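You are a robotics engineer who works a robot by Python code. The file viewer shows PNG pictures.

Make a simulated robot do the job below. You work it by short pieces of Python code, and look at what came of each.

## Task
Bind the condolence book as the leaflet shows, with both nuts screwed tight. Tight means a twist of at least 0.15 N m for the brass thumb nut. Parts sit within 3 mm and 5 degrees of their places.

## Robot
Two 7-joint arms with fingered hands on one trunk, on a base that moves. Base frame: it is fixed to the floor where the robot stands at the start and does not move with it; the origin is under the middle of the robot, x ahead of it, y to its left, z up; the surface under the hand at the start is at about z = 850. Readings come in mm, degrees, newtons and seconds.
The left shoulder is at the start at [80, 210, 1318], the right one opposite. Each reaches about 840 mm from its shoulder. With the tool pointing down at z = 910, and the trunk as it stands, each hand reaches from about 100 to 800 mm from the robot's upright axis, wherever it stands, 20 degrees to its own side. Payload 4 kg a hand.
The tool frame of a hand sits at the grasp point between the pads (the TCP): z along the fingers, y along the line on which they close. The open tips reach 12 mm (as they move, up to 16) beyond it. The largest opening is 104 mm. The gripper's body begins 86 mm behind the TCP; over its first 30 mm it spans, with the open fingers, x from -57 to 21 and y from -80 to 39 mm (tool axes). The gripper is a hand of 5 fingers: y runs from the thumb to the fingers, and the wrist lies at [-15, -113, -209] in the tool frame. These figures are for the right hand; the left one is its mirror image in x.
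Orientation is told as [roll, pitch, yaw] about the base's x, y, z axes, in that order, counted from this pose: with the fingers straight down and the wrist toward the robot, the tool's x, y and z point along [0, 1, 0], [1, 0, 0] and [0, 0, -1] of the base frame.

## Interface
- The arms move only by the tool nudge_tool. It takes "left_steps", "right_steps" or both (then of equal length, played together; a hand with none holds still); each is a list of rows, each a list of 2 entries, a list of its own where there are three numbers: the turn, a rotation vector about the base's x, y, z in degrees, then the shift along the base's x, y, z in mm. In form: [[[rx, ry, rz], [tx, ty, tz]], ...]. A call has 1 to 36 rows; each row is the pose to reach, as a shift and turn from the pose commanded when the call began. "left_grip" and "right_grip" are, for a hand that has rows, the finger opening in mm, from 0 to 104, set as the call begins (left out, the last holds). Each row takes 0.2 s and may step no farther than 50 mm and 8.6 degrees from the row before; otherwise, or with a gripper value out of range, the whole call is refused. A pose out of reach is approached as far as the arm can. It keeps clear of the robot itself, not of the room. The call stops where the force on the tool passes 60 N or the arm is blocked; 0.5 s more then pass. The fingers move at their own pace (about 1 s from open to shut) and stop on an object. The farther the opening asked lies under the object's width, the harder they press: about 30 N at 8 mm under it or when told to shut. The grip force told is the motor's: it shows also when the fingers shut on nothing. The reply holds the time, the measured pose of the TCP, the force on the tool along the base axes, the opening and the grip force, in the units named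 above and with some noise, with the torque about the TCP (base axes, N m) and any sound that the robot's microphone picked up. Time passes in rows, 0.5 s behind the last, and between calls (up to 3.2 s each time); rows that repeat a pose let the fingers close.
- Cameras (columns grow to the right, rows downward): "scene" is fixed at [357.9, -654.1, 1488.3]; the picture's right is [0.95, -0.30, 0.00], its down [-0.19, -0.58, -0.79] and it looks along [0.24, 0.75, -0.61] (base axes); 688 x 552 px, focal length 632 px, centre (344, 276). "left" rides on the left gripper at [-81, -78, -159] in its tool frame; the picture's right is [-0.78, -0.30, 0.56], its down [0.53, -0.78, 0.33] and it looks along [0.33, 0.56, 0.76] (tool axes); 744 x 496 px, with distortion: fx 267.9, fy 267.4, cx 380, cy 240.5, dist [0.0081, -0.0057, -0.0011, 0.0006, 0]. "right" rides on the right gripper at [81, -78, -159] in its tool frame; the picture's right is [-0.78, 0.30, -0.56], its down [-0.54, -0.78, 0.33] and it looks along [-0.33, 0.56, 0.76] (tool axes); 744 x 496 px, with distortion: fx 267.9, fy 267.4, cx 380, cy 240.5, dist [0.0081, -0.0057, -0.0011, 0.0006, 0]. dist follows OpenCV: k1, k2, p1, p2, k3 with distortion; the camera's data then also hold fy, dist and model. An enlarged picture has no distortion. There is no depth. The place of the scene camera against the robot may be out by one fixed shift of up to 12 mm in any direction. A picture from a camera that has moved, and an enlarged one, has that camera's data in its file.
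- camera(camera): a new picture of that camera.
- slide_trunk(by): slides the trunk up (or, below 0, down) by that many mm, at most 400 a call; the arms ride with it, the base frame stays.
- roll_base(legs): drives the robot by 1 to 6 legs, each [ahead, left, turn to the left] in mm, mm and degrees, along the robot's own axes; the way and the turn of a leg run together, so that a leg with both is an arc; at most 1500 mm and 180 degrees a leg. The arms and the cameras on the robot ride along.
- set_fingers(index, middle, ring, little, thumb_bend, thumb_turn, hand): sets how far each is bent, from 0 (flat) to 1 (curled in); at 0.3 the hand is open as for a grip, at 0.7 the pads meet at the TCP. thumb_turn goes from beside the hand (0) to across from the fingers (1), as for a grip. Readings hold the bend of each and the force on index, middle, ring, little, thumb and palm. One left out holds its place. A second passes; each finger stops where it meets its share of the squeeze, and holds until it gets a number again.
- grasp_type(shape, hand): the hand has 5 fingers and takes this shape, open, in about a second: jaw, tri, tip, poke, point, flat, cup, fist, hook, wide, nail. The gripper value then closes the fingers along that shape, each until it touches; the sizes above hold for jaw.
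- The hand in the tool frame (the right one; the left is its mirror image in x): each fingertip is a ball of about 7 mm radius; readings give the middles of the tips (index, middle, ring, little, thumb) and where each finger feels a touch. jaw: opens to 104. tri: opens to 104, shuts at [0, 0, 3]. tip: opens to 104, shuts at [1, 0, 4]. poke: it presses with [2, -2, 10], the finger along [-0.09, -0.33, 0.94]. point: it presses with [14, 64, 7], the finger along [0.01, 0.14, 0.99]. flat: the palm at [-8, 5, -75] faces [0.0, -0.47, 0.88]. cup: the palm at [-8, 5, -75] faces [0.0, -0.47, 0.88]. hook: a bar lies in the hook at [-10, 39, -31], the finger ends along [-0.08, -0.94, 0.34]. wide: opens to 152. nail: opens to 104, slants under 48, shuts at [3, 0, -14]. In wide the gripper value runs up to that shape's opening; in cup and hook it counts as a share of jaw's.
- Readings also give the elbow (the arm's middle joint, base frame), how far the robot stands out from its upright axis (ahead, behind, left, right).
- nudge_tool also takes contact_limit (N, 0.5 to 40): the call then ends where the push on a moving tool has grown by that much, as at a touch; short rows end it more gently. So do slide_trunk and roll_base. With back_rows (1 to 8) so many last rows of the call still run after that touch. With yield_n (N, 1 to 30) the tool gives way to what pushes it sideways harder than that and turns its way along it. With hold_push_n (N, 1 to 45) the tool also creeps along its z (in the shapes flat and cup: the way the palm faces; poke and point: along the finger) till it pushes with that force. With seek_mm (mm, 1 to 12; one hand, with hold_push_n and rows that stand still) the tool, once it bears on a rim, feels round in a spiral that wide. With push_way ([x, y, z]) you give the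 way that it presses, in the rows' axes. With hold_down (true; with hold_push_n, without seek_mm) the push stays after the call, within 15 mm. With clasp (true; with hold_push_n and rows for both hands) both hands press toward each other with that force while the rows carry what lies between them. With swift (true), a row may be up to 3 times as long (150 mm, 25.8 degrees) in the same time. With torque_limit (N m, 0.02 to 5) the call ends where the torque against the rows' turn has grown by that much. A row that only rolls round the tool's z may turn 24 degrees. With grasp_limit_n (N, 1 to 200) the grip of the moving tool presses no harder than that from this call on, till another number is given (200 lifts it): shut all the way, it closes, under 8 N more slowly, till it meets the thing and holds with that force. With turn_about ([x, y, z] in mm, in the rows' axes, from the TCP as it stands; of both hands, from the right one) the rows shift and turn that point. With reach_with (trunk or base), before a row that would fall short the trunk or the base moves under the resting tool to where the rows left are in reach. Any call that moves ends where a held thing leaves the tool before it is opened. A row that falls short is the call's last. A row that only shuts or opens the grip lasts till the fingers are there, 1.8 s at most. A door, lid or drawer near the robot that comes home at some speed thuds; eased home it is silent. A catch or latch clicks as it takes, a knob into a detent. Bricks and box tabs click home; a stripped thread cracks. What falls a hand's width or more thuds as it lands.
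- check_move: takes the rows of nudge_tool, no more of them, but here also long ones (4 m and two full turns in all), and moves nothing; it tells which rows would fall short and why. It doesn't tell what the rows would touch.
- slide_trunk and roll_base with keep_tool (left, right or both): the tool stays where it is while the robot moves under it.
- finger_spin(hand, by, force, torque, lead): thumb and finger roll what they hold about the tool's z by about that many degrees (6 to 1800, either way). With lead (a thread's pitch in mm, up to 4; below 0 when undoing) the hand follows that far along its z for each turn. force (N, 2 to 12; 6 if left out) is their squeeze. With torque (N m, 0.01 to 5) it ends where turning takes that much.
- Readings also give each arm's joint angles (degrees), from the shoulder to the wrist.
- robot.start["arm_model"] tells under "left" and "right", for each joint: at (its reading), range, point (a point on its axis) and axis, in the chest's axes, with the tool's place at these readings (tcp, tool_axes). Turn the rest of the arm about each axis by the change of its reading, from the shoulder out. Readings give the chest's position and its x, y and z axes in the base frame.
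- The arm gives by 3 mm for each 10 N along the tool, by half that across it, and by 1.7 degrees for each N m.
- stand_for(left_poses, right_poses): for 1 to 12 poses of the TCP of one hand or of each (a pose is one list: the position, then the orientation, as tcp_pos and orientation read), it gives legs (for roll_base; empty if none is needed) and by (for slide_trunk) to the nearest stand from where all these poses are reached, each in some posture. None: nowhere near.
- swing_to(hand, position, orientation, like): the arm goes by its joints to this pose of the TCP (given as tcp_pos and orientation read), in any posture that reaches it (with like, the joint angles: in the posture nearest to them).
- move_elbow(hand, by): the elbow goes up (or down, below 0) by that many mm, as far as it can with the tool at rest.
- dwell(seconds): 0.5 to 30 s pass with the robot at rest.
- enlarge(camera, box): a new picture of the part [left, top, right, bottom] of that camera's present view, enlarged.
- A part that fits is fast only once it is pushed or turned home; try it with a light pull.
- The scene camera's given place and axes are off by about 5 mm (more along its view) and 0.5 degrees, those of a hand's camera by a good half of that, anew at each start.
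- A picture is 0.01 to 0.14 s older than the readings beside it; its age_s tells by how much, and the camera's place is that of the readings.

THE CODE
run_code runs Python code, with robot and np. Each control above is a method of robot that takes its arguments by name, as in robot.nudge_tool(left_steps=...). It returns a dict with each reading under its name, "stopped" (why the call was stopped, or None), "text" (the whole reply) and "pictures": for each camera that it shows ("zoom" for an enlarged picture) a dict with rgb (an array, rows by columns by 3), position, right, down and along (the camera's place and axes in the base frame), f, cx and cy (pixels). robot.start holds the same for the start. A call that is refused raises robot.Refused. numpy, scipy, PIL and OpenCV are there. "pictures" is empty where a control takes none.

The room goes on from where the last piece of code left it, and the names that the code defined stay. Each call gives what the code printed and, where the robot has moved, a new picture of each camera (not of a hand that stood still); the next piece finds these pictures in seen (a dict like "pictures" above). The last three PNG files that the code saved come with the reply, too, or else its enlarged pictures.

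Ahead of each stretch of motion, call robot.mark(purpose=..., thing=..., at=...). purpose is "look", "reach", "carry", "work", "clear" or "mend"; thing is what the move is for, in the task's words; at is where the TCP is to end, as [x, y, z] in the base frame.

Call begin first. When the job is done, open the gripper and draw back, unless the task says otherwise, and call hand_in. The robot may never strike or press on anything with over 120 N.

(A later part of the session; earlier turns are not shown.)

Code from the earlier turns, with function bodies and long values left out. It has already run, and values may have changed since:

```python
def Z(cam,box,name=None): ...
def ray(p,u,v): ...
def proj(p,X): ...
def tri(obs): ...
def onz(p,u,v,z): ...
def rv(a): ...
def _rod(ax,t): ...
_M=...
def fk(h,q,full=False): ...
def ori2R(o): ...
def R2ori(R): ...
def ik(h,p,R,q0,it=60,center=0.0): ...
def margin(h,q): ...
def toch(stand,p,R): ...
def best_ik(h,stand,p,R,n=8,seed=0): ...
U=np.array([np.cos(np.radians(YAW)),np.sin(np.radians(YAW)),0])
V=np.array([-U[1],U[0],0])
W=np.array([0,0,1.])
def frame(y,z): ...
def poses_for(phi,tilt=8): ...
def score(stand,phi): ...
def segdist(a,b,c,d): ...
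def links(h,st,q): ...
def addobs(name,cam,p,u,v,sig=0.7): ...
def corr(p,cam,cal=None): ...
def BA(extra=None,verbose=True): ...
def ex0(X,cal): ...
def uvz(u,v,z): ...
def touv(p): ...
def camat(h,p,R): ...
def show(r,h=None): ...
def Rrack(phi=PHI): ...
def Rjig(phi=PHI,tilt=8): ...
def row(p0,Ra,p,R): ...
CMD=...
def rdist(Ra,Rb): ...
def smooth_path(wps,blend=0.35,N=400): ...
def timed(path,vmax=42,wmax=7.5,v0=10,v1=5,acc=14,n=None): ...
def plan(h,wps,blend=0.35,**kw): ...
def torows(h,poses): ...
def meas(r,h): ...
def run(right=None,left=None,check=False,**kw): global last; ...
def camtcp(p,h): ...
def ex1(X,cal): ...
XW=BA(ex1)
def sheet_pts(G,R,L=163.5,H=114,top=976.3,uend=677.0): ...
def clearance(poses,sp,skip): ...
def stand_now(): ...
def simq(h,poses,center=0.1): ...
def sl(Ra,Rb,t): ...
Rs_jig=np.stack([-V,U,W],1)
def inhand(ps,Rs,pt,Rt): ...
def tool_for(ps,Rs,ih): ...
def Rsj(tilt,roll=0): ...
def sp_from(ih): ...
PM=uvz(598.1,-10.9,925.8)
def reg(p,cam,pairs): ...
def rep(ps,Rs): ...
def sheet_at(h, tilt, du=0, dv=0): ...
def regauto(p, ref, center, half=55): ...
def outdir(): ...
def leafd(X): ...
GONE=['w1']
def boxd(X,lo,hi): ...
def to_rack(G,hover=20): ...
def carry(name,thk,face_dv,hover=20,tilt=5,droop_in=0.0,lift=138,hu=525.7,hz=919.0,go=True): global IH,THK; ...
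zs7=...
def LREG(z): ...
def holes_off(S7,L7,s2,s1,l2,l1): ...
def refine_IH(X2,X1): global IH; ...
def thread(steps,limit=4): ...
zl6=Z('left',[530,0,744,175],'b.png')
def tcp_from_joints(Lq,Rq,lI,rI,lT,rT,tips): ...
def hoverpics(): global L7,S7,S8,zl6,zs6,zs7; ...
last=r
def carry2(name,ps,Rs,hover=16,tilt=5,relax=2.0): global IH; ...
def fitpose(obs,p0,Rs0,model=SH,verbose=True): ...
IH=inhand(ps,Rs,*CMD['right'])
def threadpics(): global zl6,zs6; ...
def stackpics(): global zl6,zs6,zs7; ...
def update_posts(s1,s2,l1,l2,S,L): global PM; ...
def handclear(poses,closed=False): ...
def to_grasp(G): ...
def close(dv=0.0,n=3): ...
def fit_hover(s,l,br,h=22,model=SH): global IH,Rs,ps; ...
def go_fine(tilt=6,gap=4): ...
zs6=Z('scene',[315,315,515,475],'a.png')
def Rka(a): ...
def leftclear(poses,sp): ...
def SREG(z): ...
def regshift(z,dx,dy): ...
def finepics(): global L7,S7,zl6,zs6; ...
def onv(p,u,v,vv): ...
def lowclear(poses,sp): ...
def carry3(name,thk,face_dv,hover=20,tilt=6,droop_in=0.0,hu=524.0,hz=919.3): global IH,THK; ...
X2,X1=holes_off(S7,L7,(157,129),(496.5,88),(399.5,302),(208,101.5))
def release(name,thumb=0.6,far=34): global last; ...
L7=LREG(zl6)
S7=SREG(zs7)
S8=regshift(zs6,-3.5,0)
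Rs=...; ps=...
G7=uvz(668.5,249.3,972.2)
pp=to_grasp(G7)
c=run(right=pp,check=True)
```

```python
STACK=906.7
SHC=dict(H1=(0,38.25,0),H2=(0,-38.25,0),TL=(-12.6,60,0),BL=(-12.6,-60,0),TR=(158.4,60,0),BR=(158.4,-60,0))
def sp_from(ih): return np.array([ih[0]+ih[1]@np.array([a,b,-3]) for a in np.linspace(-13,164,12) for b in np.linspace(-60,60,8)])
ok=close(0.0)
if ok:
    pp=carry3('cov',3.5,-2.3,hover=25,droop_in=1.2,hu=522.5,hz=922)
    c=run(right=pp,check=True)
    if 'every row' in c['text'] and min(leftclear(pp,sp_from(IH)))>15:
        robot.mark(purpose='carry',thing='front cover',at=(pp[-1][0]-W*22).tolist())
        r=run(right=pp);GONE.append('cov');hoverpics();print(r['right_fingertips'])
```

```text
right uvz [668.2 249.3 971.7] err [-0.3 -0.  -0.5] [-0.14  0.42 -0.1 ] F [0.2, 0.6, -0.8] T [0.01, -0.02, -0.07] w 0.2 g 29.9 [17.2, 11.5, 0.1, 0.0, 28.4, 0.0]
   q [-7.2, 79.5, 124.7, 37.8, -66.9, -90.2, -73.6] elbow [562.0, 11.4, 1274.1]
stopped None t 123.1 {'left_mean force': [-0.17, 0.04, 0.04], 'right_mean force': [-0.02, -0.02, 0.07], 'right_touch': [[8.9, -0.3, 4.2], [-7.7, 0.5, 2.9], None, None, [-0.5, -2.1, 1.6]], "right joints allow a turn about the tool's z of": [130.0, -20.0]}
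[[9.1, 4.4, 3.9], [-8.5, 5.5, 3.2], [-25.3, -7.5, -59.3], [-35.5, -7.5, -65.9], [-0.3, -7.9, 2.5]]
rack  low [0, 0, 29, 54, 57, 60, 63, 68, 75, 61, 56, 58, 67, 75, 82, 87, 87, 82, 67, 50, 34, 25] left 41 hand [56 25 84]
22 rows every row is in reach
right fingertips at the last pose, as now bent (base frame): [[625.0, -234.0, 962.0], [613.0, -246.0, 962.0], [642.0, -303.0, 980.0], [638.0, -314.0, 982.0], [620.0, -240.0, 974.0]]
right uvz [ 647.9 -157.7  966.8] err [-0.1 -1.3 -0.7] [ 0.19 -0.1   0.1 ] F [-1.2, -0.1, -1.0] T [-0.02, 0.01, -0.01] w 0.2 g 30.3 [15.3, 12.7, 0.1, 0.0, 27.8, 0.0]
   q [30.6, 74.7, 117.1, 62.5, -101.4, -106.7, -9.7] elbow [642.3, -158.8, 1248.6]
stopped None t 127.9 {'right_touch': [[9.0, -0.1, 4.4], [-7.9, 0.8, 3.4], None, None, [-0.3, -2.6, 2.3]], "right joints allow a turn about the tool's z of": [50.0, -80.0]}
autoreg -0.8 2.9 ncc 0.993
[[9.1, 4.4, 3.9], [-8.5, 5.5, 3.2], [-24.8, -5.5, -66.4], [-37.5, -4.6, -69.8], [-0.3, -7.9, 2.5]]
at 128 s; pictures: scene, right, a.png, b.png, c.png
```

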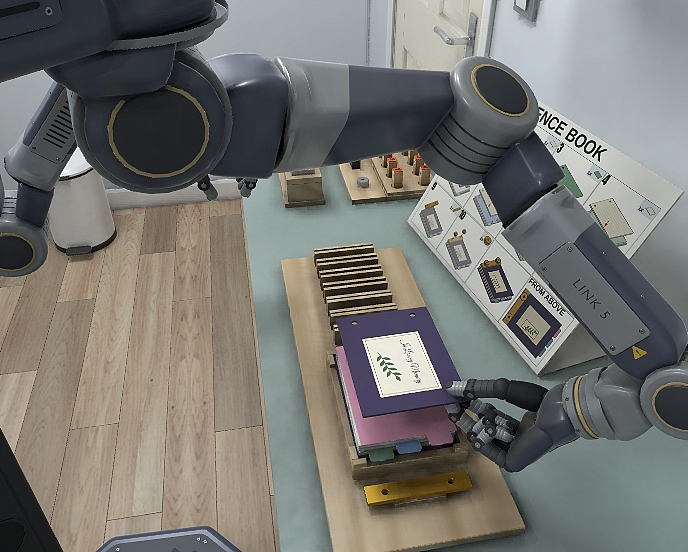

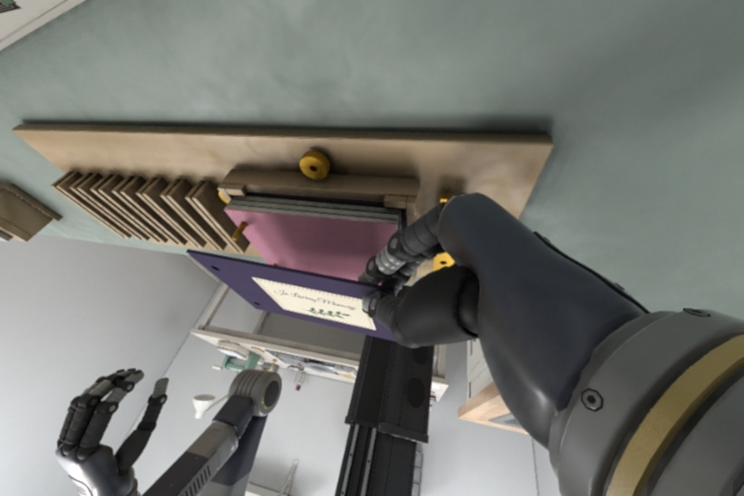

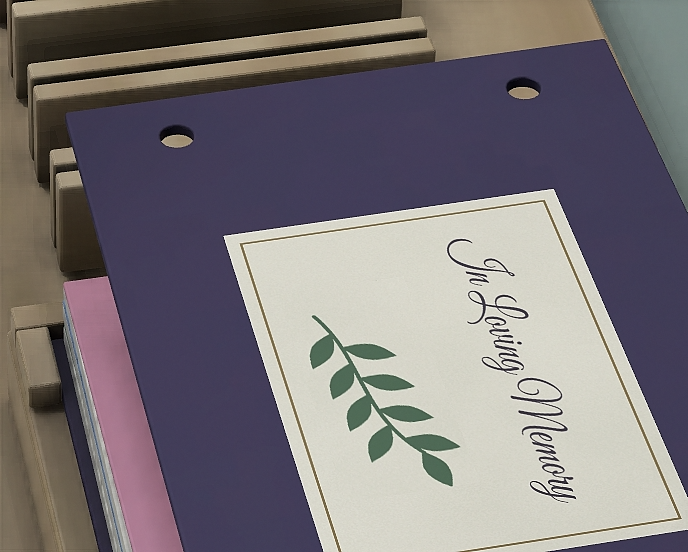

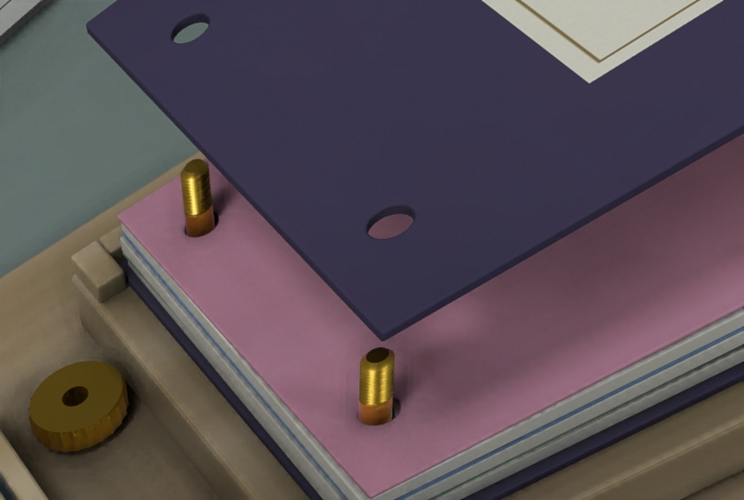

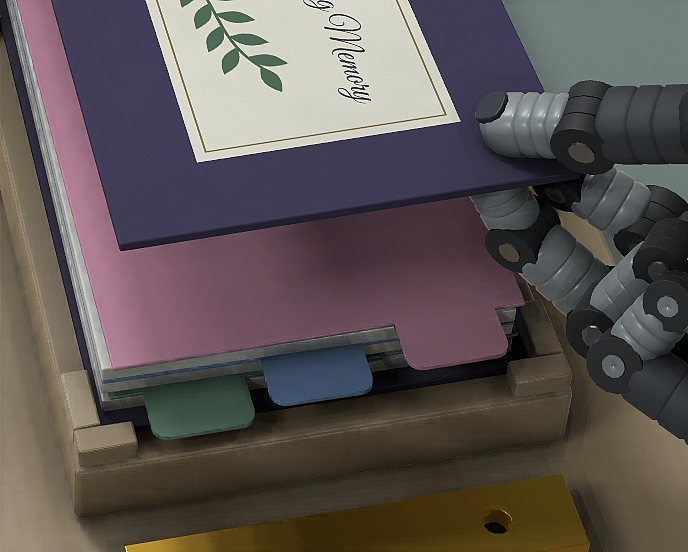

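```python
S7=SREG(zs6);S8=regshift(zs7,-5,0)
print(proj(L7,[XW['p1top'],XW['p2top']]))
SHC['TL']=(-13.3,60,0);SHC['BL']=(-13.3,-60,0);SHC['BR']=(157.7,-60,0)
fit_hover(dict(H2=(177,136),H1=(523.5,88.5),BL=(66,113),TL=(606,40)),dict(H2=(391,222),H1=(190.5,28.5),BL=(384,332),TL=(86,25)),(118,245),h=28,model=SHC)
go_fine(8)
```

```text
autoreg -5.1 0.2 ncc 0.759
[[377.06 354.16]
 [195.59 164.47]]
resid ['-H2[-0.9, 1.5]', '-H1[-0.6, 1.6]', '-BL[-0.8, -0.3]', '-TL[-3.5, 0.1]', '-H2[-0.0, -1.6]', '-H1[1.4, -1.3]', '-BL[-4.3, 0.5]', '-TL[0.7, -0.9]', '-BR[2.9, -0.1]']
holes mid [601.08 -14.51 959.62] rel posts [ 3.3  -3.39 33.56] rot vs flat (u,v,z) [-2.73 -1.19  0.19]
H1 bottom rel post tip [ 3.37 -3.58 30.76]
H2 bottom rel post tip [ 3.38 -3.53 29.37]
[ 644.3  -151.69  953.48] tool y [-0.02 -0.2  -0.98] [(999, 14, 138)]
least gap 3.915388308320871
right uvz [ 645.5 -152.8  953.3] err [ 1.2 -1.1 -0.2] [-0.11 -0.16 -0.07] F [-0.7, 0.1, -0.9] T [-0.04, -0.01, 0.01] w 0.2 g 30.1 [15.4, 12.8, 0.0, 0.0, 27.8, 0.1]
   q [27.8, 74.0, 117.2, 63.7, -101.5, -103.5, -5.2] elbow [640.6, -145.4, 1245.1]
stopped None t 128.8 {'right_touch': [[9.0, 0.7, 4.2], [-7.5, 1.5, 2.6], None, None, [0.1, -2.5, 1.7]], "right joints allow a turn about the tool's z of": [50.0, -90.0]}
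autoreg -0.2 4.0 ncc 0.992
autoreg -5.1 0.1 ncc 0.731
at 129 s; pictures: scene, right, a.png, b.png
```

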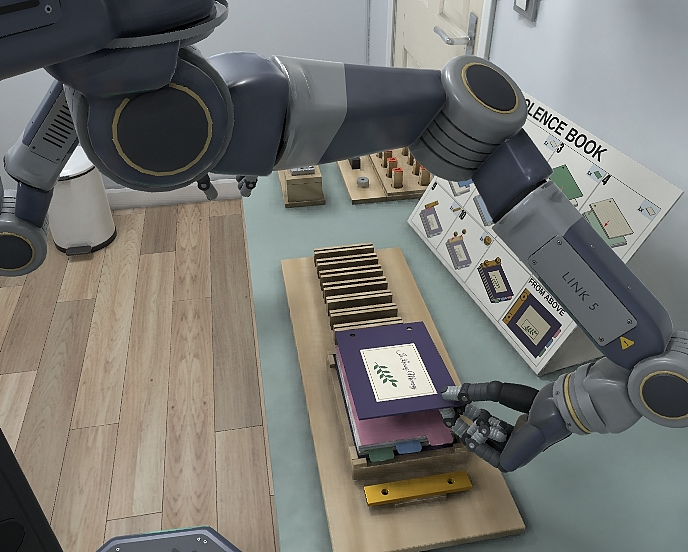

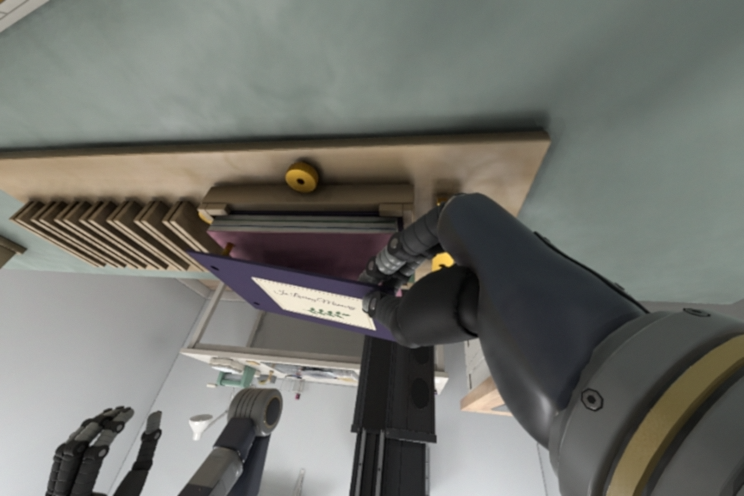

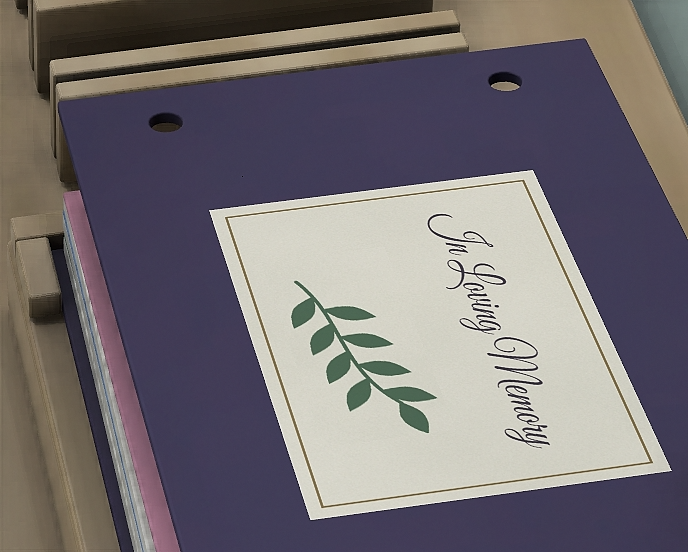

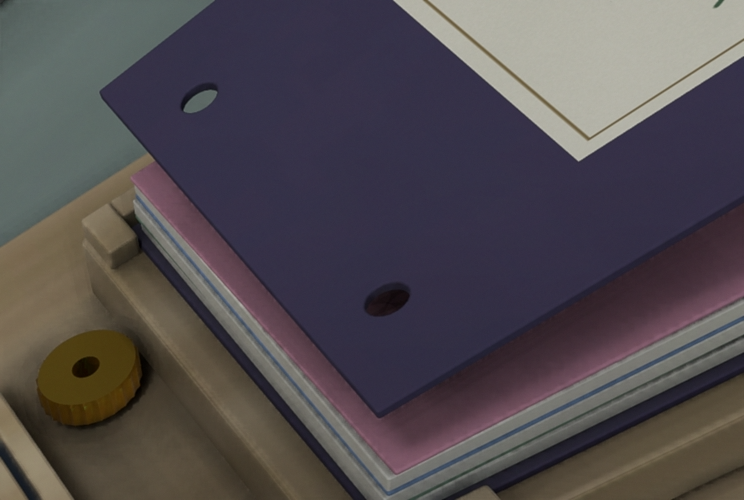

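```python
X2,X1=holes_off(S7,L7,(165.5,122.5),(505.5,81.5),(387,299),(199.5,97.5))
refine_IH(X2,X1)
r=thread([(7,8),(5.5,8),(3,8),(0,8),(-3,8.7),(-6,9.8),(-9.5,11)])
threadpics()
```

```text
p1top [2.38 1.88 6.61] [0.02, 0.02]
p2top [2.53 1.12 6.76] [0.01, 0.01]
axis fix deg [ 0.   -0.26 -0.32]
[[642.7, -152.7, 953.6], [642.7, -152.7, 952.1], [642.7, -152.7, 949.6], [642.7, -152.7, 946.6], [642.7, -152.4, 945.3], [642.7, -151.9, 945.0], [642.7, -151.3, 944.5]] [(999, 4, 131)]
right uvz [ 642.9 -152.   944.3] err [ 0.1 -0.7 -0.2] [ 0.18  0.14 -0.03] F [0.0, -0.4, -0.3] T [-0.06, -0.01, 0.0] w 0.2 g 30.3 [15.6, 12.7, 0.0, 0.0, 27.9, 0.0]
   q [26.4, 72.9, 116.5, 63.5, -101.2, -102.3, -3.1] elbow [637.0, -137.4, 1242.3]
stopped None t 130.5 {'right_touch': [[9.1, 0.0, 4.5], [-7.9, 0.6, 2.5], None, None, [-0.3, -2.4, 1.7]], "right joints allow a turn about the tool's z of": [50.0, -100.0]}
at 131 s; pictures: scene, right, a.png, b.png
```

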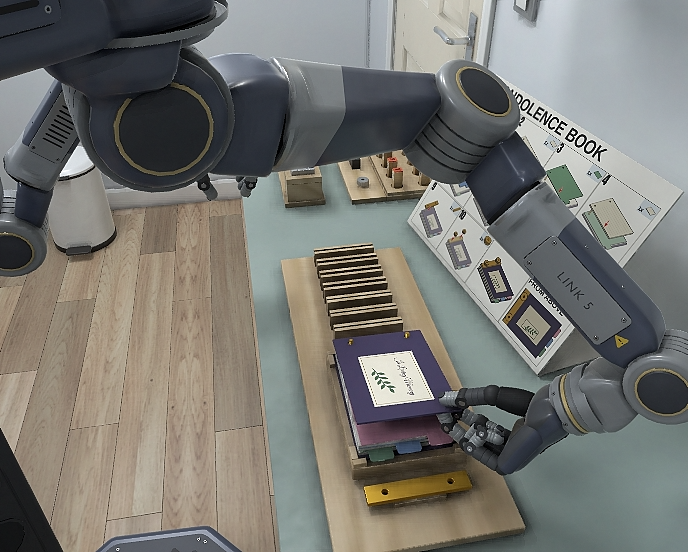

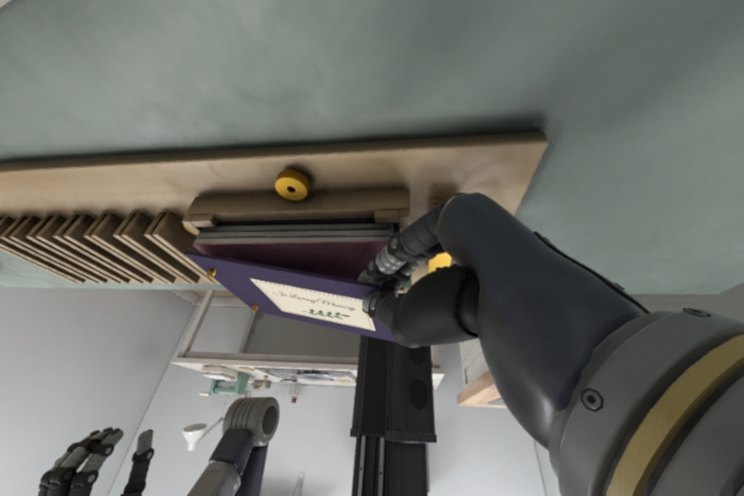

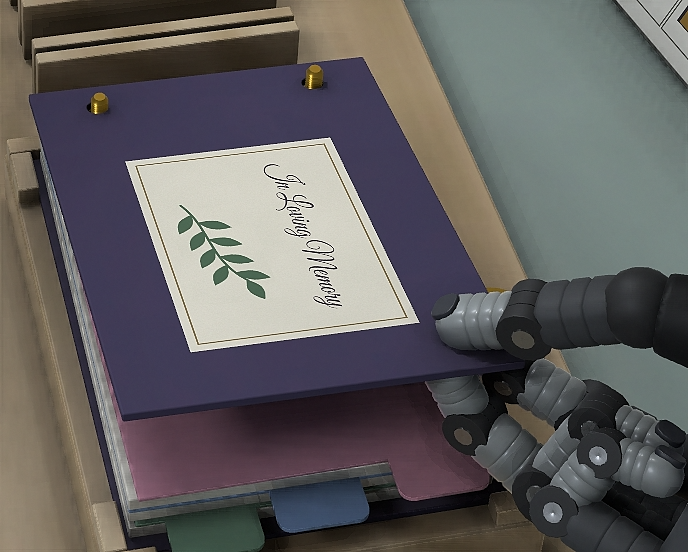

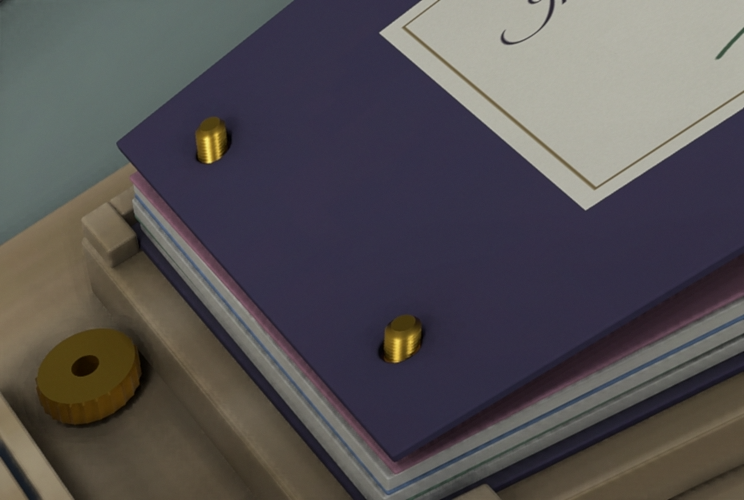

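```python
r=release('front cover',0.6,far=38)
stackpics()
L7=LREG(zl6);S7=SREG(zs7);print(proj(L7,[XW['p1top'],XW['p2top']]),proj(S7,[XW['p1top'],XW['p2top']]))
```

```text
[[9.1, 4.4, 3.9], [-7.5, 6.2, 2.4], [-24.8, -5.5, -66.4], [-36.1, -4.9, -69.4], [-0.8, -20.5, 2.3]] [0.2, 0.1, 0.0, 0.0, 0.0, 0.1] [0.6, -0.9, -0.7] None
right uvz [ 670.2 -176.8  949.1] err [-1.5 -0.9 -1.4] [0.28 0.14 0.17] F [0.6, 0.5, 0.9] T [0.0, -0.02, 0.0] w 12.4 g 0.2 [0.1, 0.0, 0.1, 0.0, 0.0, 0.1]
   q [33.3, 73.6, 115.0, 54.5, -103.7, -104.5, 0.0] elbow [645.0, -172.6, 1240.1]
stopped None t 133.8 {"right joints allow a turn about the tool's z of": [40.0, -90.0]}
autoreg -0.8 3.0 ncc 0.993
autoreg -5.0 0.1 ncc 0.677
[[402.69 321.66]
 [211.85 122.19]] [[156.31 151.41]
 [493.83 108.53]]
at 134 s; pictures: scene, right, a.png, b.png, c.png
```

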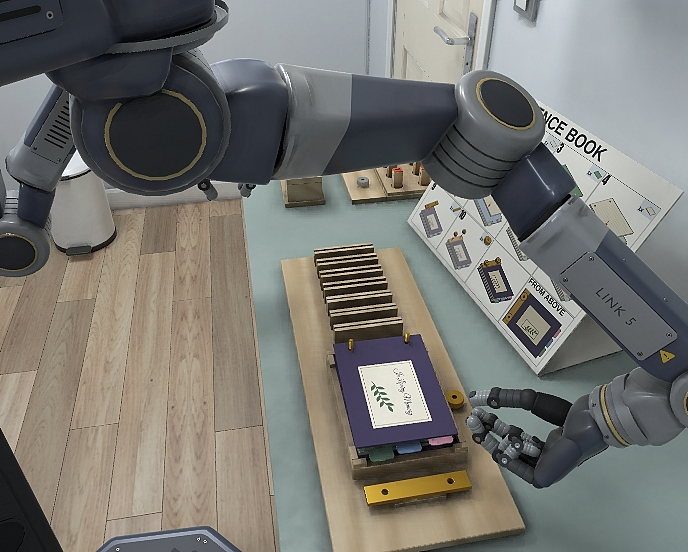

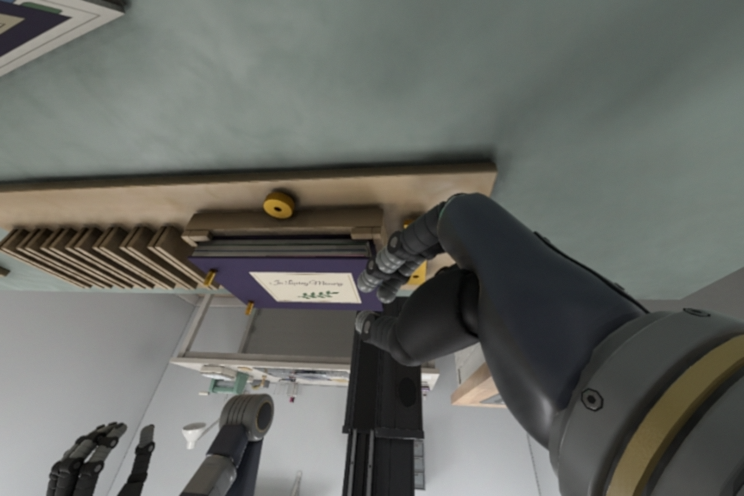

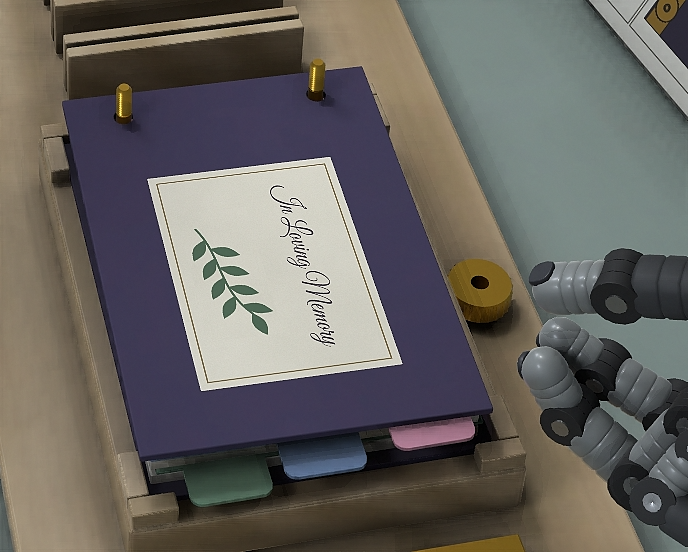

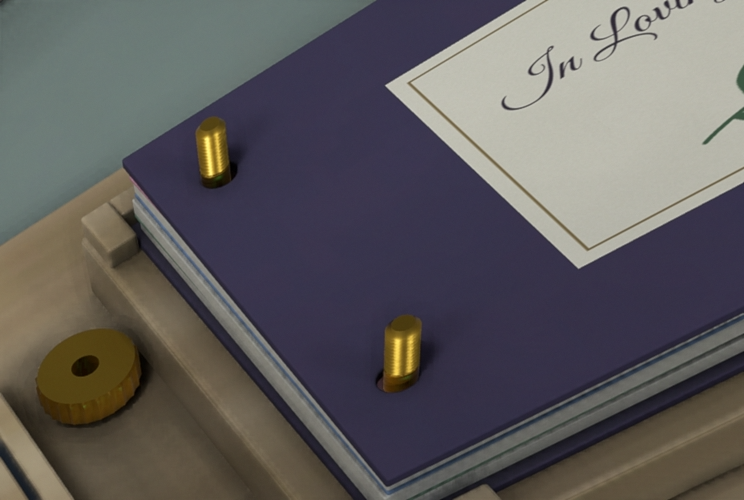

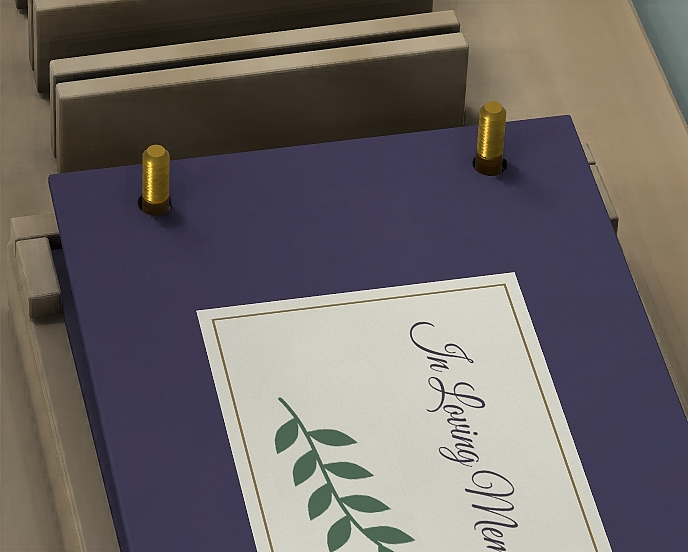

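```python
THK=3.3
update_posts((155.5,151),(493.5,108),(404,323),(212,123.5),S7,L7)
S8=regshift(zs6,-3.5,0)
SHC['TR']=(157.7,60,0)
ps,Rs=fitpose([(None,S8,'BL',63,101),(None,S8,'TL',363,66),(None,S8,'BR',139,455),(None,S8,'TR',493,409),(None,L7,'TL',122,161),(None,L7,'BL',387,482),(None,S7,'BL',49,175),(None,S7,'TL',571,115)],PM-W*16,Rs_jig,model=SHC);rep(ps,Rs)
Sw=corr(zs6,'scene')
for nm,uv,z in (('green tab',(230,503),893),('blue tab',(325,475),899.7),('pink tab',(433,446),906.5),('jig corner',(131,528),885),('jig corner2',(525,470),885),('bracket',(131,498),890)): print(nm,touv(onz(Sw,*uv,z)))
zsb=Z('scene',[345,440,485,530],'a.png');zlw=Z('left',[480,90,600,200],'b.png');zrb2=Z('right',[380,190,470,300],'c.png')
Rbar=frame(U,-W);Rbar2=frame(-V,-W)
for R_,nm in ((Rbar,'wide'),(Rbar2,'width')):
    p,R=CMD['right'];B0=uvz(598,-208,878)
    wps=[(p+uvz(5,-10,40),sl(R,R_,0.08)),(uvz(630,-215,1020),sl(R,R_,0.6)),(B0+W*70,R_),(B0,R_)]
    pp=plan('right',wps,blend=0.7,wmax=7.8);print(nm,rdist(R,R_),len(pp));print(simq('right',pp)[::3],simq('right',pp)[-1]);c=run(right=pp,check=True)
```

```text
p1top [559.24 -11.23 926.  ] [-0.28  0.06  0.04] [0.17, 0.17]
p2top [635.9  -10.79 926.1 ] [-0.12  0.17 -0.07] [0.16, 0.16]
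resid ['-BL[0.2, 0.1]', '-TL[-1.1, 0.8]', '-BR[1.8, 1.0]', '-TR[-0.2, -1.0]', '-TL[1.6, -1.4]', '-BL[-3.0, -1.4]', '-BL[-0.4, 0.5]', '-TL[-3.0, 0.8]']
holes mid [597.61 -11.23 909.24] rel posts [  0.04  -0.22 -16.81] rot vs flat (u,v,z) [-0.28 -0.29 -0.91]
H1 bottom rel post tip [ -0.03  -1.07 -19.96]
H2 bottom rel post tip [  0.14   0.59 -20.26]
green tab [ 562.61 -179.04  893.  ]
blue tab [ 594.74 -178.52  899.7 ]
pink tab [ 631.29 -178.42  906.5 ]
jig corner [ 529.68 -177.26  885.  ]
jig corner2 [ 666.15 -177.91  885.  ]
bracket [ 531.17 -169.21  890.  ]
wide 94.37318833446014 16
[([31, 76, 113, 59, -104, -104, -3], 0, [647.0, -163.0, 1253.0]), ([19, 84, 108, 82, -100, -93, -24], 0, [638.0, -102.0, 1292.0]), ([8, 87, 104, 106, -87, -82, -48], 0, [615.0, -51.0, 1309.0]), ([1, 84, 110, 125, -58, -77, -77], 0, [594.0, -20.0, 1293.0]), ([-6, 67, 134, 133, -8, -85, -102], 0, [559.0, -7.0, 1212.0]), ([-13, 55, 145, 120, 8, -79, -103], 3, [518.0, -4.0, 1160.0])] ([-13, 55, 145, 120, 8, -79, -103], 3, [518.0, -4.0, 1160.0])
16 rows every row is in reach
right fingertips at the last pose, as now bent (base frame): [[570.0, -278.0, 873.0], [569.0, -295.0, 874.0], [556.0, -311.0, 943.0], [555.0, -321.0, 947.0], [544.0, -285.0, 874.0]]
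width 88.71539879998357 16
[([31, 76, 113, 59, -104, -104, 0], 0, [647.0, -164.0, 1252.0]), ([19, 83, 107, 82, -102, -95, -1], 0, [638.0, -104.0, 1288.0]), ([5, 84, 101, 104, -96, -84, 3], 0, [605.0, -36.0, 1290.0]), ([-14, 76, 104, 118, -86, -72, 18], 0, [531.0, 32.0, 1250.0]), ([-42, 63, 119, 120, -82, -59, 54], 0, [400.0, 67.0, 1192.0]), ([-49, 54, 127, 110, -77, -56, 67], 0, [368.0, 47.0, 1150.0])] ([-49, 54, 127, 110, -77, -56, 67], 0, [368.0, 47.0, 1150.0])
16 rows every row is in reach
right fingertips at the last pose, as now bent (base frame): [[573.0, -292.0, 873.0], [556.0, -290.0, 874.0], [541.0, -278.0, 943.0], [530.0, -277.0, 947.0], [567.0, -265.0, 874.0]]
at 134 s; pictures: scene, a.png, b.png, c.png
```

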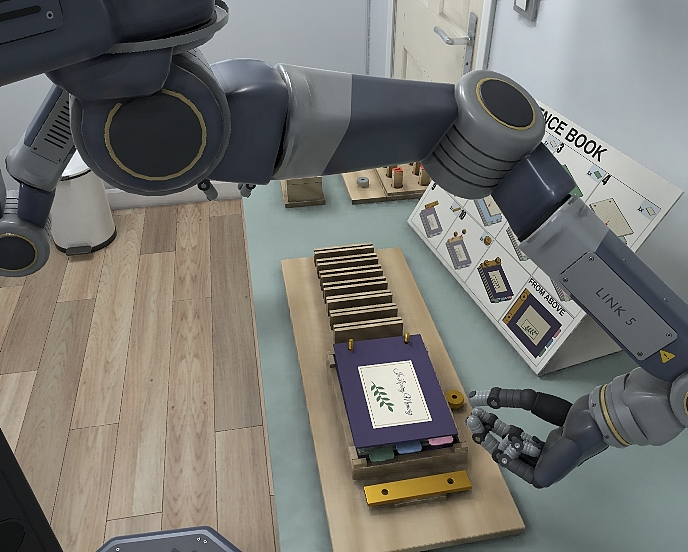

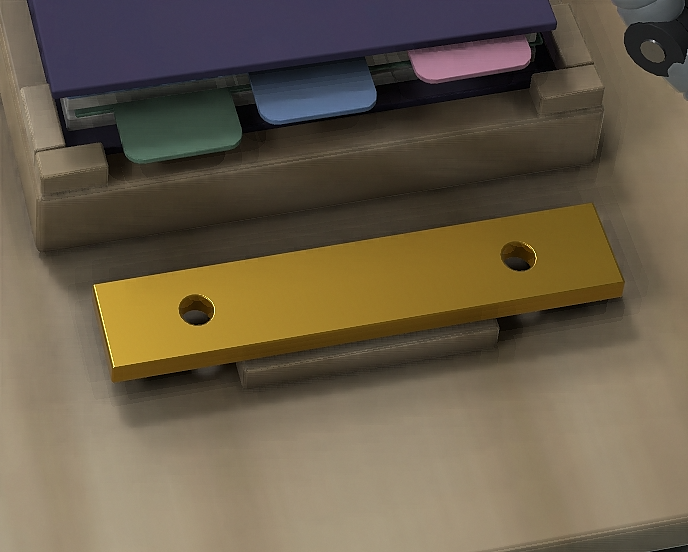

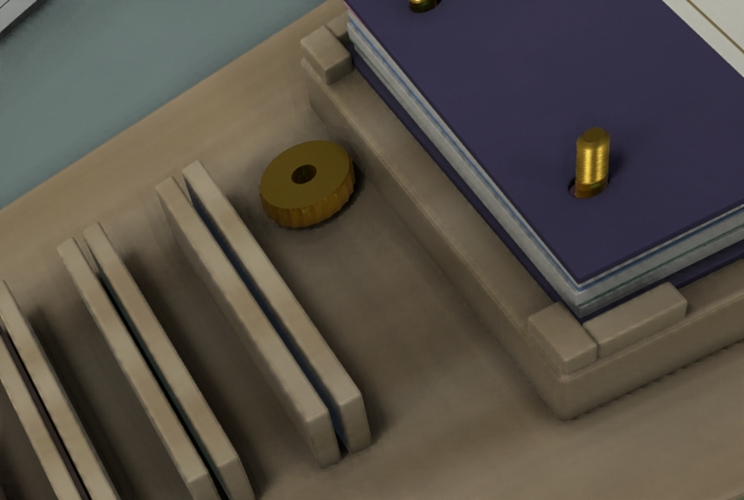

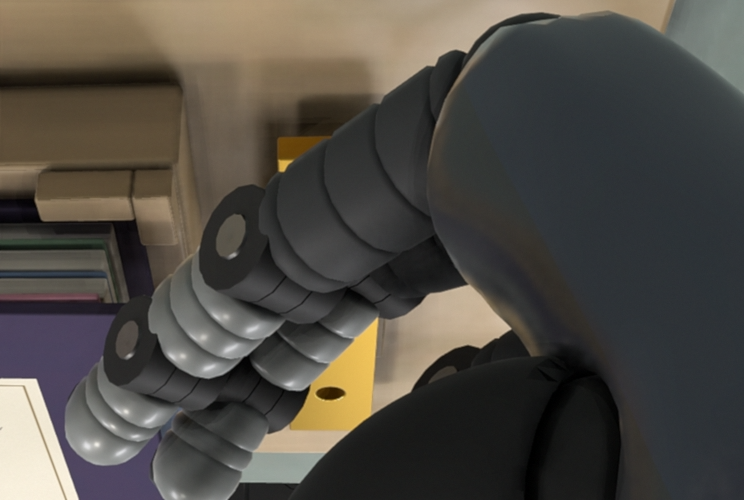

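```python
STACK=909.5
st=stand_now()
def world_fk(h,q):
    p,R=fk(h,q);Rz=rv([0,0,np.radians(st[2])]);return Rz@p+[st[0],st[1],st[3]],Rz@R
for nm,P_,R_ in (('bar',uvz(598,-205,878),Rbar),('bar+100',uvz(598,-205,980),Rbar),('posts',uvz(598,-8,935),Rbar),('nutB',uvz(682,-87,872),frame(V,-W)),('p2',uvz(636,-11,935),frame(V,-W))):
    o=best_ik('right',st,P_,R_,n=14)
    print(nm)
    for m,q in o[:8]:
        if q[5]<0: print('   ',round(m),q.round().astype(int).tolist(),links('right',st,q)[1].round())
```

```text
bar
    26 [53, -33, 12, 121, 22, -54, -26] [ 186. -140. 1077.]
    26 [50, -34, 14, 121, 22, -53, -24] [ 181. -150. 1078.]
    26 [48, -34, 15, 121, 21, -53, -23] [ 179. -155. 1079.]
    26 [39, -36, 19, 121, 21, -51, -16] [ 167. -183. 1084.]
    26 [38, -36, 20, 121, 20, -51, -15] [ 166. -186. 1085.]
    26 [24, -39, 25, 121, 18, -48, -4] [ 154. -232. 1096.]
    26 [21, -40, 26, 121, 18, -47, -2] [ 153. -242. 1099.]
    26 [21, -40, 26, 121, 18, -47, -2] [ 153. -242. 1099.]
bar+100
    9 [49, -27, 19, 138, 22, -77, -19] [ 211. -158. 1057.]
    9 [43, -28, 24, 138, 22, -76, -17] [ 203. -172. 1060.]
    9 [41, -28, 25, 138, 22, -76, -15] [ 200. -177. 1061.]
    9 [32, -31, 31, 138, 23, -74, -11] [ 188. -200. 1067.]
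    9 [29, -31, 33, 138, 23, -73, -9] [ 185. -208. 1070.]
    9 [24, -33, 36, 138, 23, -72, -6] [ 179. -224. 1075.]
    9 [23, -34, 36, 138, 23, -72, -5] [ 178. -226. 1076.]
    9 [22, -34, 37, 138, 24, -71, -4] [ 176. -231. 1078.]
posts
    22 [-21, -19, 9, 125, -27, -84, 52] [ 287. -296. 1040.]
    22 [-7, -19, -1, 125, -28, -82, 48] [ 270. -279. 1039.]
    22 [-25, -19, 12, 125, -26, -85, 54] [ 293. -301. 1040.]
    22 [-28, -20, 15, 125, -26, -85, 55] [ 297. -305. 1041.]
    22 [42, -26, -37, 125, -35, -72, 31] [ 211. -195. 1054.]
    22 [46, -27, -39, 125, -35, -71, 30] [ 206. -185. 1057.]
    22 [48, -28, -40, 125, -35, -70, 29] [ 204. -180. 1059.]
    22 [49, -28, -41, 125, -35, -70, 28] [ 203. -178. 1059.]
nutB
    30 [-68, -36, 87, 89, 71, -75, -73] [ 377. -381. 1076.]
    29 [-68, -37, 87, 89, 72, -75, -73] [ 377. -381. 1077.]
    29 [-68, -37, 87, 89, 72, -75, -73] [ 377. -381. 1077.]
    29 [-68, -37, 87, 89, 72, -75, -73] [ 377. -381. 1077.]
    14 [59, 9, -9, 89, 39, -101, -91] [ 380. -216. 1018.]
    13 [55, 9, -4, 89, 38, -102, -91] [ 381. -212. 1018.]
p2
    32 [-71, -34, 84, 107, 63, -78, -52] [ 385. -371. 1070.]
    32 [-71, -34, 84, 107, 63, -78, -52] [ 385. -371. 1070.]
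    32 [-71, -34, 84, 107, 63, -78, -52] [ 385. -371. 1070.]
    14 [93, 75, -119, 107, 89, -37, -40] [ 494. -460. 1246.]
    12 [48, 4, -12, 107, 39, -103, -72] [ 356. -206. 1017.]
    12 [47, 4, -11, 107, 39, -103, -72] [ 356. -205. 1017.]
    11 [26, 4, 11, 107, 37, -104, -73] [ 357. -198. 1017.]
at 134 s; pictures: none, as the robot has not moved
```

```python
def swivel_scan(h,st,P_,R_,seeds=30):
    pc,Rc=toch(st,P_,R_);rs=np.random.RandomState(1);out=[]
    for i in range(seeds):
        rr=_M[h]['rng'];q0=rs.uniform(rr[:,0]*.85,rr[:,1]*.85);q0[5]=-abs(q0[5])
        q,ep,er=ik(h,pc,Rc,q0,it=40)
        if ep<1.5 and er<1 and q[5]<0:
            L=links(h,st,q);ax=(L[2]-L[0])/np.linalg.norm(L[2]-L[0]);dn=-W-ax*(ax@-W);dn/=np.linalg.norm(dn);lf=np.cross(ax,dn)
            e=L[1]-L[0];out.append((round(np.degrees(np.arctan2(e@lf,e@dn))),round(margin(h,q)),q.round().astype(int).tolist(),L[1].round().astype(int).tolist(),round(np.linalg.norm(L[1][:2]-st[:2]))))
    out.sort();return out
for zc in (1318,1455):
    s_=(171,-72,35,zc)
    for nm,P_,R_ in (('bar',uvz(598,-205,878),Rbar),('posts',uvz(598,-8,935),Rbar)):
        print(zc,nm)
        prev=-999
        for o in swivel_scan('right',s_,P_,R_,50):
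            if o[0]-prev>22 and o[1]>2: print('   ',o);prev=o[0]
```

```text
1318 bar
    (-88, 3, [-28, -63, 32, 120, -4, -41, 63], [221, -442, 1198], 373)
    (-64, 14, [-7, -52, 33, 120, 8, -42, 31], [166, -358, 1146], 287)
    (-38, 26, [19, -40, 27, 120, 18, -47, 0], [152, -247, 1101], 176)
    (-13, 27, [54, -33, 12, 120, 22, -54, -27], [187, -139, 1076], 68)
    (10, 15, [92, -32, -9, 120, 22, -62, -49], [256, -54, 1075], 87)
1318 posts
    (-96, 12, [59, 74, -135, 125, 19, -90, 131], [617, -331, 1252], 516)
    (-69, 18, [76, 57, -129, 125, 5, -95, 108], [539, -381, 1164], 481)
    (-46, 13, [94, 41, -130, 125, -7, -94, 87], [449, -384, 1099], 418)
    (-17, 22, [-49, -23, 31, 125, -21, -88, 62], [331, -333, 1049], 306)
    (7, 22, [11, -20, -15, 125, -30, -79, 43], [247, -253, 1042], 196)
    (32, 22, [57, -31, -44, 125, -36, -66, 23], [193, -151, 1070], 82)
    (60, 9, [-98, 50, 129, 125, -37, -52, 1], [181, -38, 1135], 35)
    (87, 15, [-80, 68, 132, 125, -29, -38, -28], [221, 50, 1221], 132)
    (110, 8, [-65, 83, 139, 125, -11, -31, -62], [289, 92, 1296], 202)
1455 bar
    (-108, 12, [-47, -54, 22, 92, -32, -35, 103], [311, -451, 1294], 404)
    (-77, 21, [-21, -45, 27, 92, -19, -25, 64], [221, -381, 1255], 313)
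    (-49, 30, [8, -36, 25, 92, 8, -23, 13], [182, -279, 1222], 208)
    (-24, 37, [39, -29, 16, 92, 26, -29, -27], [192, -183, 1203], 113)
    (10, 15, [92, -27, -7, 92, 33, -41, -64], [268, -72, 1198], 97)
1455 posts
    (-70, 4, [-103, -47, 37, 101, -7, -77, 117], [519, -362, 1261], 453)
    (-46, 27, [-80, -35, 36, 101, -18, -73, 98], [425, -374, 1220], 394)
    (-8, 43, [-24, -23, 10, 101, -31, -61, 69], [283, -314, 1186], 266)
    (19, 41, [29, -25, -22, 101, -37, -49, 48], [212, -222, 1191], 155)
    (42, 32, [61, -34, -35, 101, -36, -38, 28], [188, -131, 1215], 61)
    (66, 21, [84, -45, -38, 101, -28, -28, 0], [201, -40, 1253], 44)
at 134 s; pictures: none, as the robot has not moved
```

```python
def simchain(h,q,seq,center=0.1):
    out=[]
    for s_,p,R in seq:
        pc,Rc=toch(s_,p,R);q,ep,er=ik(h,pc,Rc,q,it=12,center=center);out.append((q.round().astype(int).tolist(),round(ep),round(er),links(h,s_,q)[1].round().astype(int).tolist()))
    return out,q
s0=np.array(stand_now())
for s1 in (np.array([60,-110,12,1318.]),np.array([50,-90,8,1318.])):
    print('stand',s1)
    p,R=CMD['right'];BH=uvz(598,-205.5,985)
    wps=[(p+uvz(5,-10,35),sl(R,Rbar,0.08)),(uvz(625,-210,1005),sl(R,Rbar,0.65)),(BH,Rbar)]
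    pp=plan('right',wps,blend=0.7,wmax=7.8)
    o,q=simchain('right',np.array(last['right_joint angles']),[(s0,a,b) for a,b in pp]);print(o[-1])
    o,q=simchain('right',q,[(s0+(s1-s0)*t,BH,Rbar) for t in np.linspace(0,1,10)]);print(o[4],o[-1])
    CM=CMD['right'];CMD['right']=(BH,Rbar)
    RB=frame(V,-W)
    seq=plan('right',[(uvz(598,-205.5,878),Rbar),(uvz(598,-205,960),Rbar),(uvz(598,-8,960),Rbar),(uvz(598,-8,920),Rbar),(uvz(620,-30,990),sl(Rbar,RB,.3)),(uvz(682,-87,950),RB),(uvz(682,-87,872),RB),(uvz(682,-87,950),RB),(uvz(636,-11,950),RB),(uvz(636,-11,925),RB)],blend=0.05)
    CMD['right']=CM
    o,q=simchain('right',q,[(s1,a,b) for a,b in seq])
    for a,b in list(zip(seq,o))[::3]: print('  ',touv(a[0]).round(),b)
    o,q=simchain('left',np.array(last['left_joint angles']),[(s0+(s1-s0)*t,*CMD['left']) for t in np.linspace(0,1,10)]);print('left',o[4],o[-1])
```

```text
stand [  60. -110.   12. 1318.]
([-7, 68, 131, 139, -8, -91, -102], 0, 0, [557, -3, 1216])
([-34, 75, 123, 131, -19, -69, -85], 0, 0, [419, 10, 1253]) ([-51, 76, 111, 113, -36, -55, -61], 0, 0, [298, -32, 1254])
   [ 598. -205.  969.] ([-51, 72, 111, 111, -33, -55, -60], 0, 0, [291, -35, 1233])
   [ 598. -205.  902.] ([-55, 59, 115, 103, -23, -51, -54], 0, 0, [266, -54, 1170])
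   [ 598. -139.  960.] ([-63, 67, 108, 106, -41, -50, -39], 0, 0, [232, -25, 1208])
   [598. -16. 960.] ([-71, 73, 105, 92, -67, -39, -8], 0, 0, [195, -12, 1235])
   [609. -19. 956.] ([-68, 64, 98, 92, -47, -50, -29], 0, 0, [208, -29, 1191])
   [629. -38. 984.] ([-56, 61, 89, 93, -31, -70, -57], 0, 0, [259, -50, 1172])
   [650. -58. 970.] ([-40, 58, 83, 83, -21, -84, -79], 0, 0, [318, -87, 1158])
   [672. -78. 956.] ([-24, 59, 76, 66, -20, -94, -97], 0, 0, [372, -133, 1160])
   [682. -87. 883.] ([-14, 56, 73, 47, -18, -87, -107], 0, 0, [391, -177, 1145])
   [662. -54. 950.] ([-24, 59, 73, 61, -18, -96, -101], 0, 0, [373, -136, 1157])
   [636. -11. 925.] ([-32, 55, 75, 62, -16, -91, -98], 0, 0, [343, -118, 1144])
left ([-9, 13, -13, 127, 4, -102, 0], 0, 0, [149, 150, 1021]) ([2, 15, -5, 124, 6, -102, -5], 0, 0, [147, 126, 1023])
stand [  50.  -90.    8. 1318.]
([-7, 68, 131, 139, -8, -91, -102], 0, 0, [557, -3, 1216])
([-34, 75, 121, 129, -21, -69, -84], 0, 0, [417, 10, 1253]) ([-50, 76, 108, 108, -38, -56, -60], 0, 0, [296, -31, 1250])
   [ 598. -205.  969.] ([-50, 72, 109, 107, -35, -55, -59], 0, 0, [290, -34, 1230])
   [ 598. -205.  902.] ([-53, 58, 111, 99, -25, -51, -54], 0, 0, [266, -53, 1167])
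   [ 598. -139.  960.] ([-62, 66, 104, 102, -41, -51, -39], 0, 0, [233, -23, 1200])
   [598. -16. 960.] ([-70, 70, 101, 88, -64, -42, -9], 0, 0, [193, -7, 1220])
   [609. -19. 956.] ([-66, 63, 95, 89, -45, -52, -30], 0, 0, [209, -25, 1183])
   [629. -38. 984.] ([-54, 61, 86, 88, -30, -71, -58], 0, 0, [261, -48, 1171])
   [650. -58. 970.] ([-39, 59, 81, 77, -22, -84, -79], 0, 0, [317, -88, 1162])
   [672. -78. 956.] ([-23, 61, 74, 59, -20, -92, -97], 0, 0, [369, -139, 1168])
   [682. -87. 883.] ([-11, 58, 71, 37, -19, -84, -106], 0, 0, [388, -190, 1156])
   [662. -54. 950.] ([-22, 61, 70, 53, -19, -94, -101], 0, 0, [370, -143, 1166])
   [636. -11. 925.] ([-29, 57, 72, 55, -17, -90, -98], 0, 0, [342, -122, 1151])
left ([-10, 12, -13, 128, 3, -102, 2], 0, 0, [149, 157, 1021]) ([1, 13, -5, 125, 4, -102, -2], 0, 0, [147, 138, 1022])
at 134 s; pictures: none, as the robot has not moved
```

```python
def wfk(h,s_,q):
    p,R=fk(h,q);Rz=rv([0,0,np.radians(s_[2])]);return Rz@p+[s_[0],s_[1],s_[3]],Rz@R
s1=np.array([60,-110,12,1318.])
for o in swivel_scan('right',s1,BH,Rbar,50):
    if -70<o[0]<15 and o[1]>2: print(o)
qn=np.array(last['right_joint angles'])
def swingsim(s_,qa,qb,lab):
    path=[wfk('right',s_,qa+(qb-qa)*t) for t in np.linspace(0,1,11)]
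    print(lab,'len',round(sum(np.linalg.norm(path[i+1][0]-path[i][0]) for i in range(10))),'rot',round(sum(rdist(path[i+1][1],path[i][1]) for i in range(10))))
    hc=handclear(path)
    for t,(a,c_) in enumerate(zip(path,hc)):
        L=links('right',s_,qa+(qb-qa)*t/10);print('    ',a[0].round(),c_,'elb',L[1].round(),'wr',L[2].round())
qb,_,_=ik('right',*toch(s1,BH,Rbar),[-20,15,30,115,-10,-90,20]);print(qb)
p,R=CMD['right']
qa,_,_=ik('right',*toch(s0,p+uvz(5,-10,55),R),qn)
swingsim(s1,qa,qb,'B')
swingsim(s0,qa,qb,'D')
```

```text
(-57, 33, [74, 50, -96, 113, 20, -79, 57], [270, -515, 1128], 456)
(-55, 33, [74, 49, -95, 113, 20, -80, 55], [267, -510, 1122], 450)
(-54, 33, [74, 48, -94, 113, 19, -80, 54], [265, -507, 1118], 447)
(-30, 30, [73, 28, -79, 113, 8, -85, 35], [230, -429, 1051], 361)
(-23, 29, [69, 22, -72, 113, 5, -86, 29], [222, -400, 1038], 332)
(-8, 29, [45, 12, -41, 113, -3, -86, 16], [210, -336, 1021], 271)
(-7, 29, [40, 11, -34, 113, -4, -86, 15], [209, -328, 1020], 264)
(-6, 29, [36, 10, -30, 113, -4, -86, 14], [209, -323, 1020], 260)
(-4, 29, [27, 10, -20, 113, -5, -86, 12], [208, -314, 1019], 252)
(-3, 29, [26, 9, -19, 113, -5, -86, 12], [208, -313, 1019], 251)
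(0, 30, [6, 9, 2, 113, -7, -85, 9], [207, -296, 1019], 237)
(1, 30, [1, 9, 8, 113, -7, -85, 8], [207, -292, 1019], 234)
(1, 30, [5, 9, 4, 113, -7, -85, 9], [207, -295, 1019], 236)
(2, 30, [-2, 9, 12, 113, -8, -85, 8], [206, -289, 1019], 231)
(6, 30, [-20, 10, 31, 113, -10, -85, 5], [206, -271, 1020], 217)
(8, 31, [-27, 11, 39, 113, -11, -84, 3], [206, -263, 1021], 211)
(14, 32, [-42, 15, 57, 113, -13, -83, -2], [206, -235, 1026], 192)
[-17.64  10.18  28.75 112.71  -9.38 -84.82   5.06]
B len 462 rot 133
     [ 418. -480. 1006.] (999, 105, 502) elb [ 464. -384. 1272.] wr [ 488. -657. 1149.]
     [ 404. -482.  975.] (999, 78, 507) elb [ 462. -356. 1234.] wr [ 475. -641. 1139.]
     [ 395. -493.  952.] (999, 60, 507) elb [ 453. -328. 1197.] wr [ 467. -623. 1139.]
     [ 394. -510.  939.] (999, 50, 501) elb [ 436. -303. 1163.] wr [ 467. -601. 1147.]
     [ 405. -527.  935.] (999, 50, 486) elb [ 413. -281. 1130.] wr [ 471. -574. 1159.]
     [ 430. -538.  939.] (999, 57, 462) elb [ 384. -264. 1102.] wr [ 480. -540. 1172.]
     [ 466. -534.  950.] (999, 69, 427) elb [ 351. -252. 1076.] wr [ 489. -497. 1184.]
     [ 509. -507.  962.] (999, 84, 388) elb [ 315. -248. 1055.] wr [ 493. -447. 1193.]
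     [ 547. -455.  974.] (999, 97, 358) elb [ 278. -250. 1039.] wr [ 490. -392. 1197.]
     [ 570. -378.  982.] (999, 106, 318) elb [ 241. -258. 1027.] wr [ 476. -336. 1197.]
     [ 565. -284.  985.] (999, 66, 267) elb [ 206. -274. 1020.] wr [ 451. -283. 1194.]
D len 462 rot 133
     [ 646. -275. 1005.] (999, 72, 166) elb [ 651. -168. 1271.] wr [ 780. -411. 1149.]
     [ 634. -282.  974.] (999, 46, 167) elb [ 638. -143. 1233.] wr [ 761. -401. 1138.]
     [ 630. -295.  951.] (999, 35, 167) elb [ 619. -122. 1196.] wr [ 747. -387. 1138.]
     [ 635. -311.  938.] (999, 46, 163) elb [ 594. -105. 1162.] wr [ 738. -368. 1146.]
     [ 653. -323.  934.] (999, 49, 151) elb [ 564.  -93. 1129.] wr [ 732. -341. 1158.]
     [ 679. -324.  938.] (999, 56, 134) elb [ 531.  -89. 1101.] wr [ 726. -306. 1171.]
     [ 711. -305.  949.] (999, 68, 121) elb [ 496.  -91. 1075.] wr [ 718. -263. 1183.]
     [ 740. -265.  962.] (999, 83, 127) elb [ 461. -101. 1054.] wr [ 702. -215. 1192.]
     [ 755. -201.  973.] (999, 96, 75) elb [ 427. -117. 1038.] wr [ 678. -166. 1196.]
     [ 746. -122.  981.] (999, 103, 78) elb [ 397. -140. 1026.] wr [ 644. -120. 1196.]
     [705. -37. 984.] (999, 87, 111) elb [ 370. -167. 1019.] wr [ 600.  -81. 1193.]
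at 134 s; pictures: none, as the robot has not moved
```

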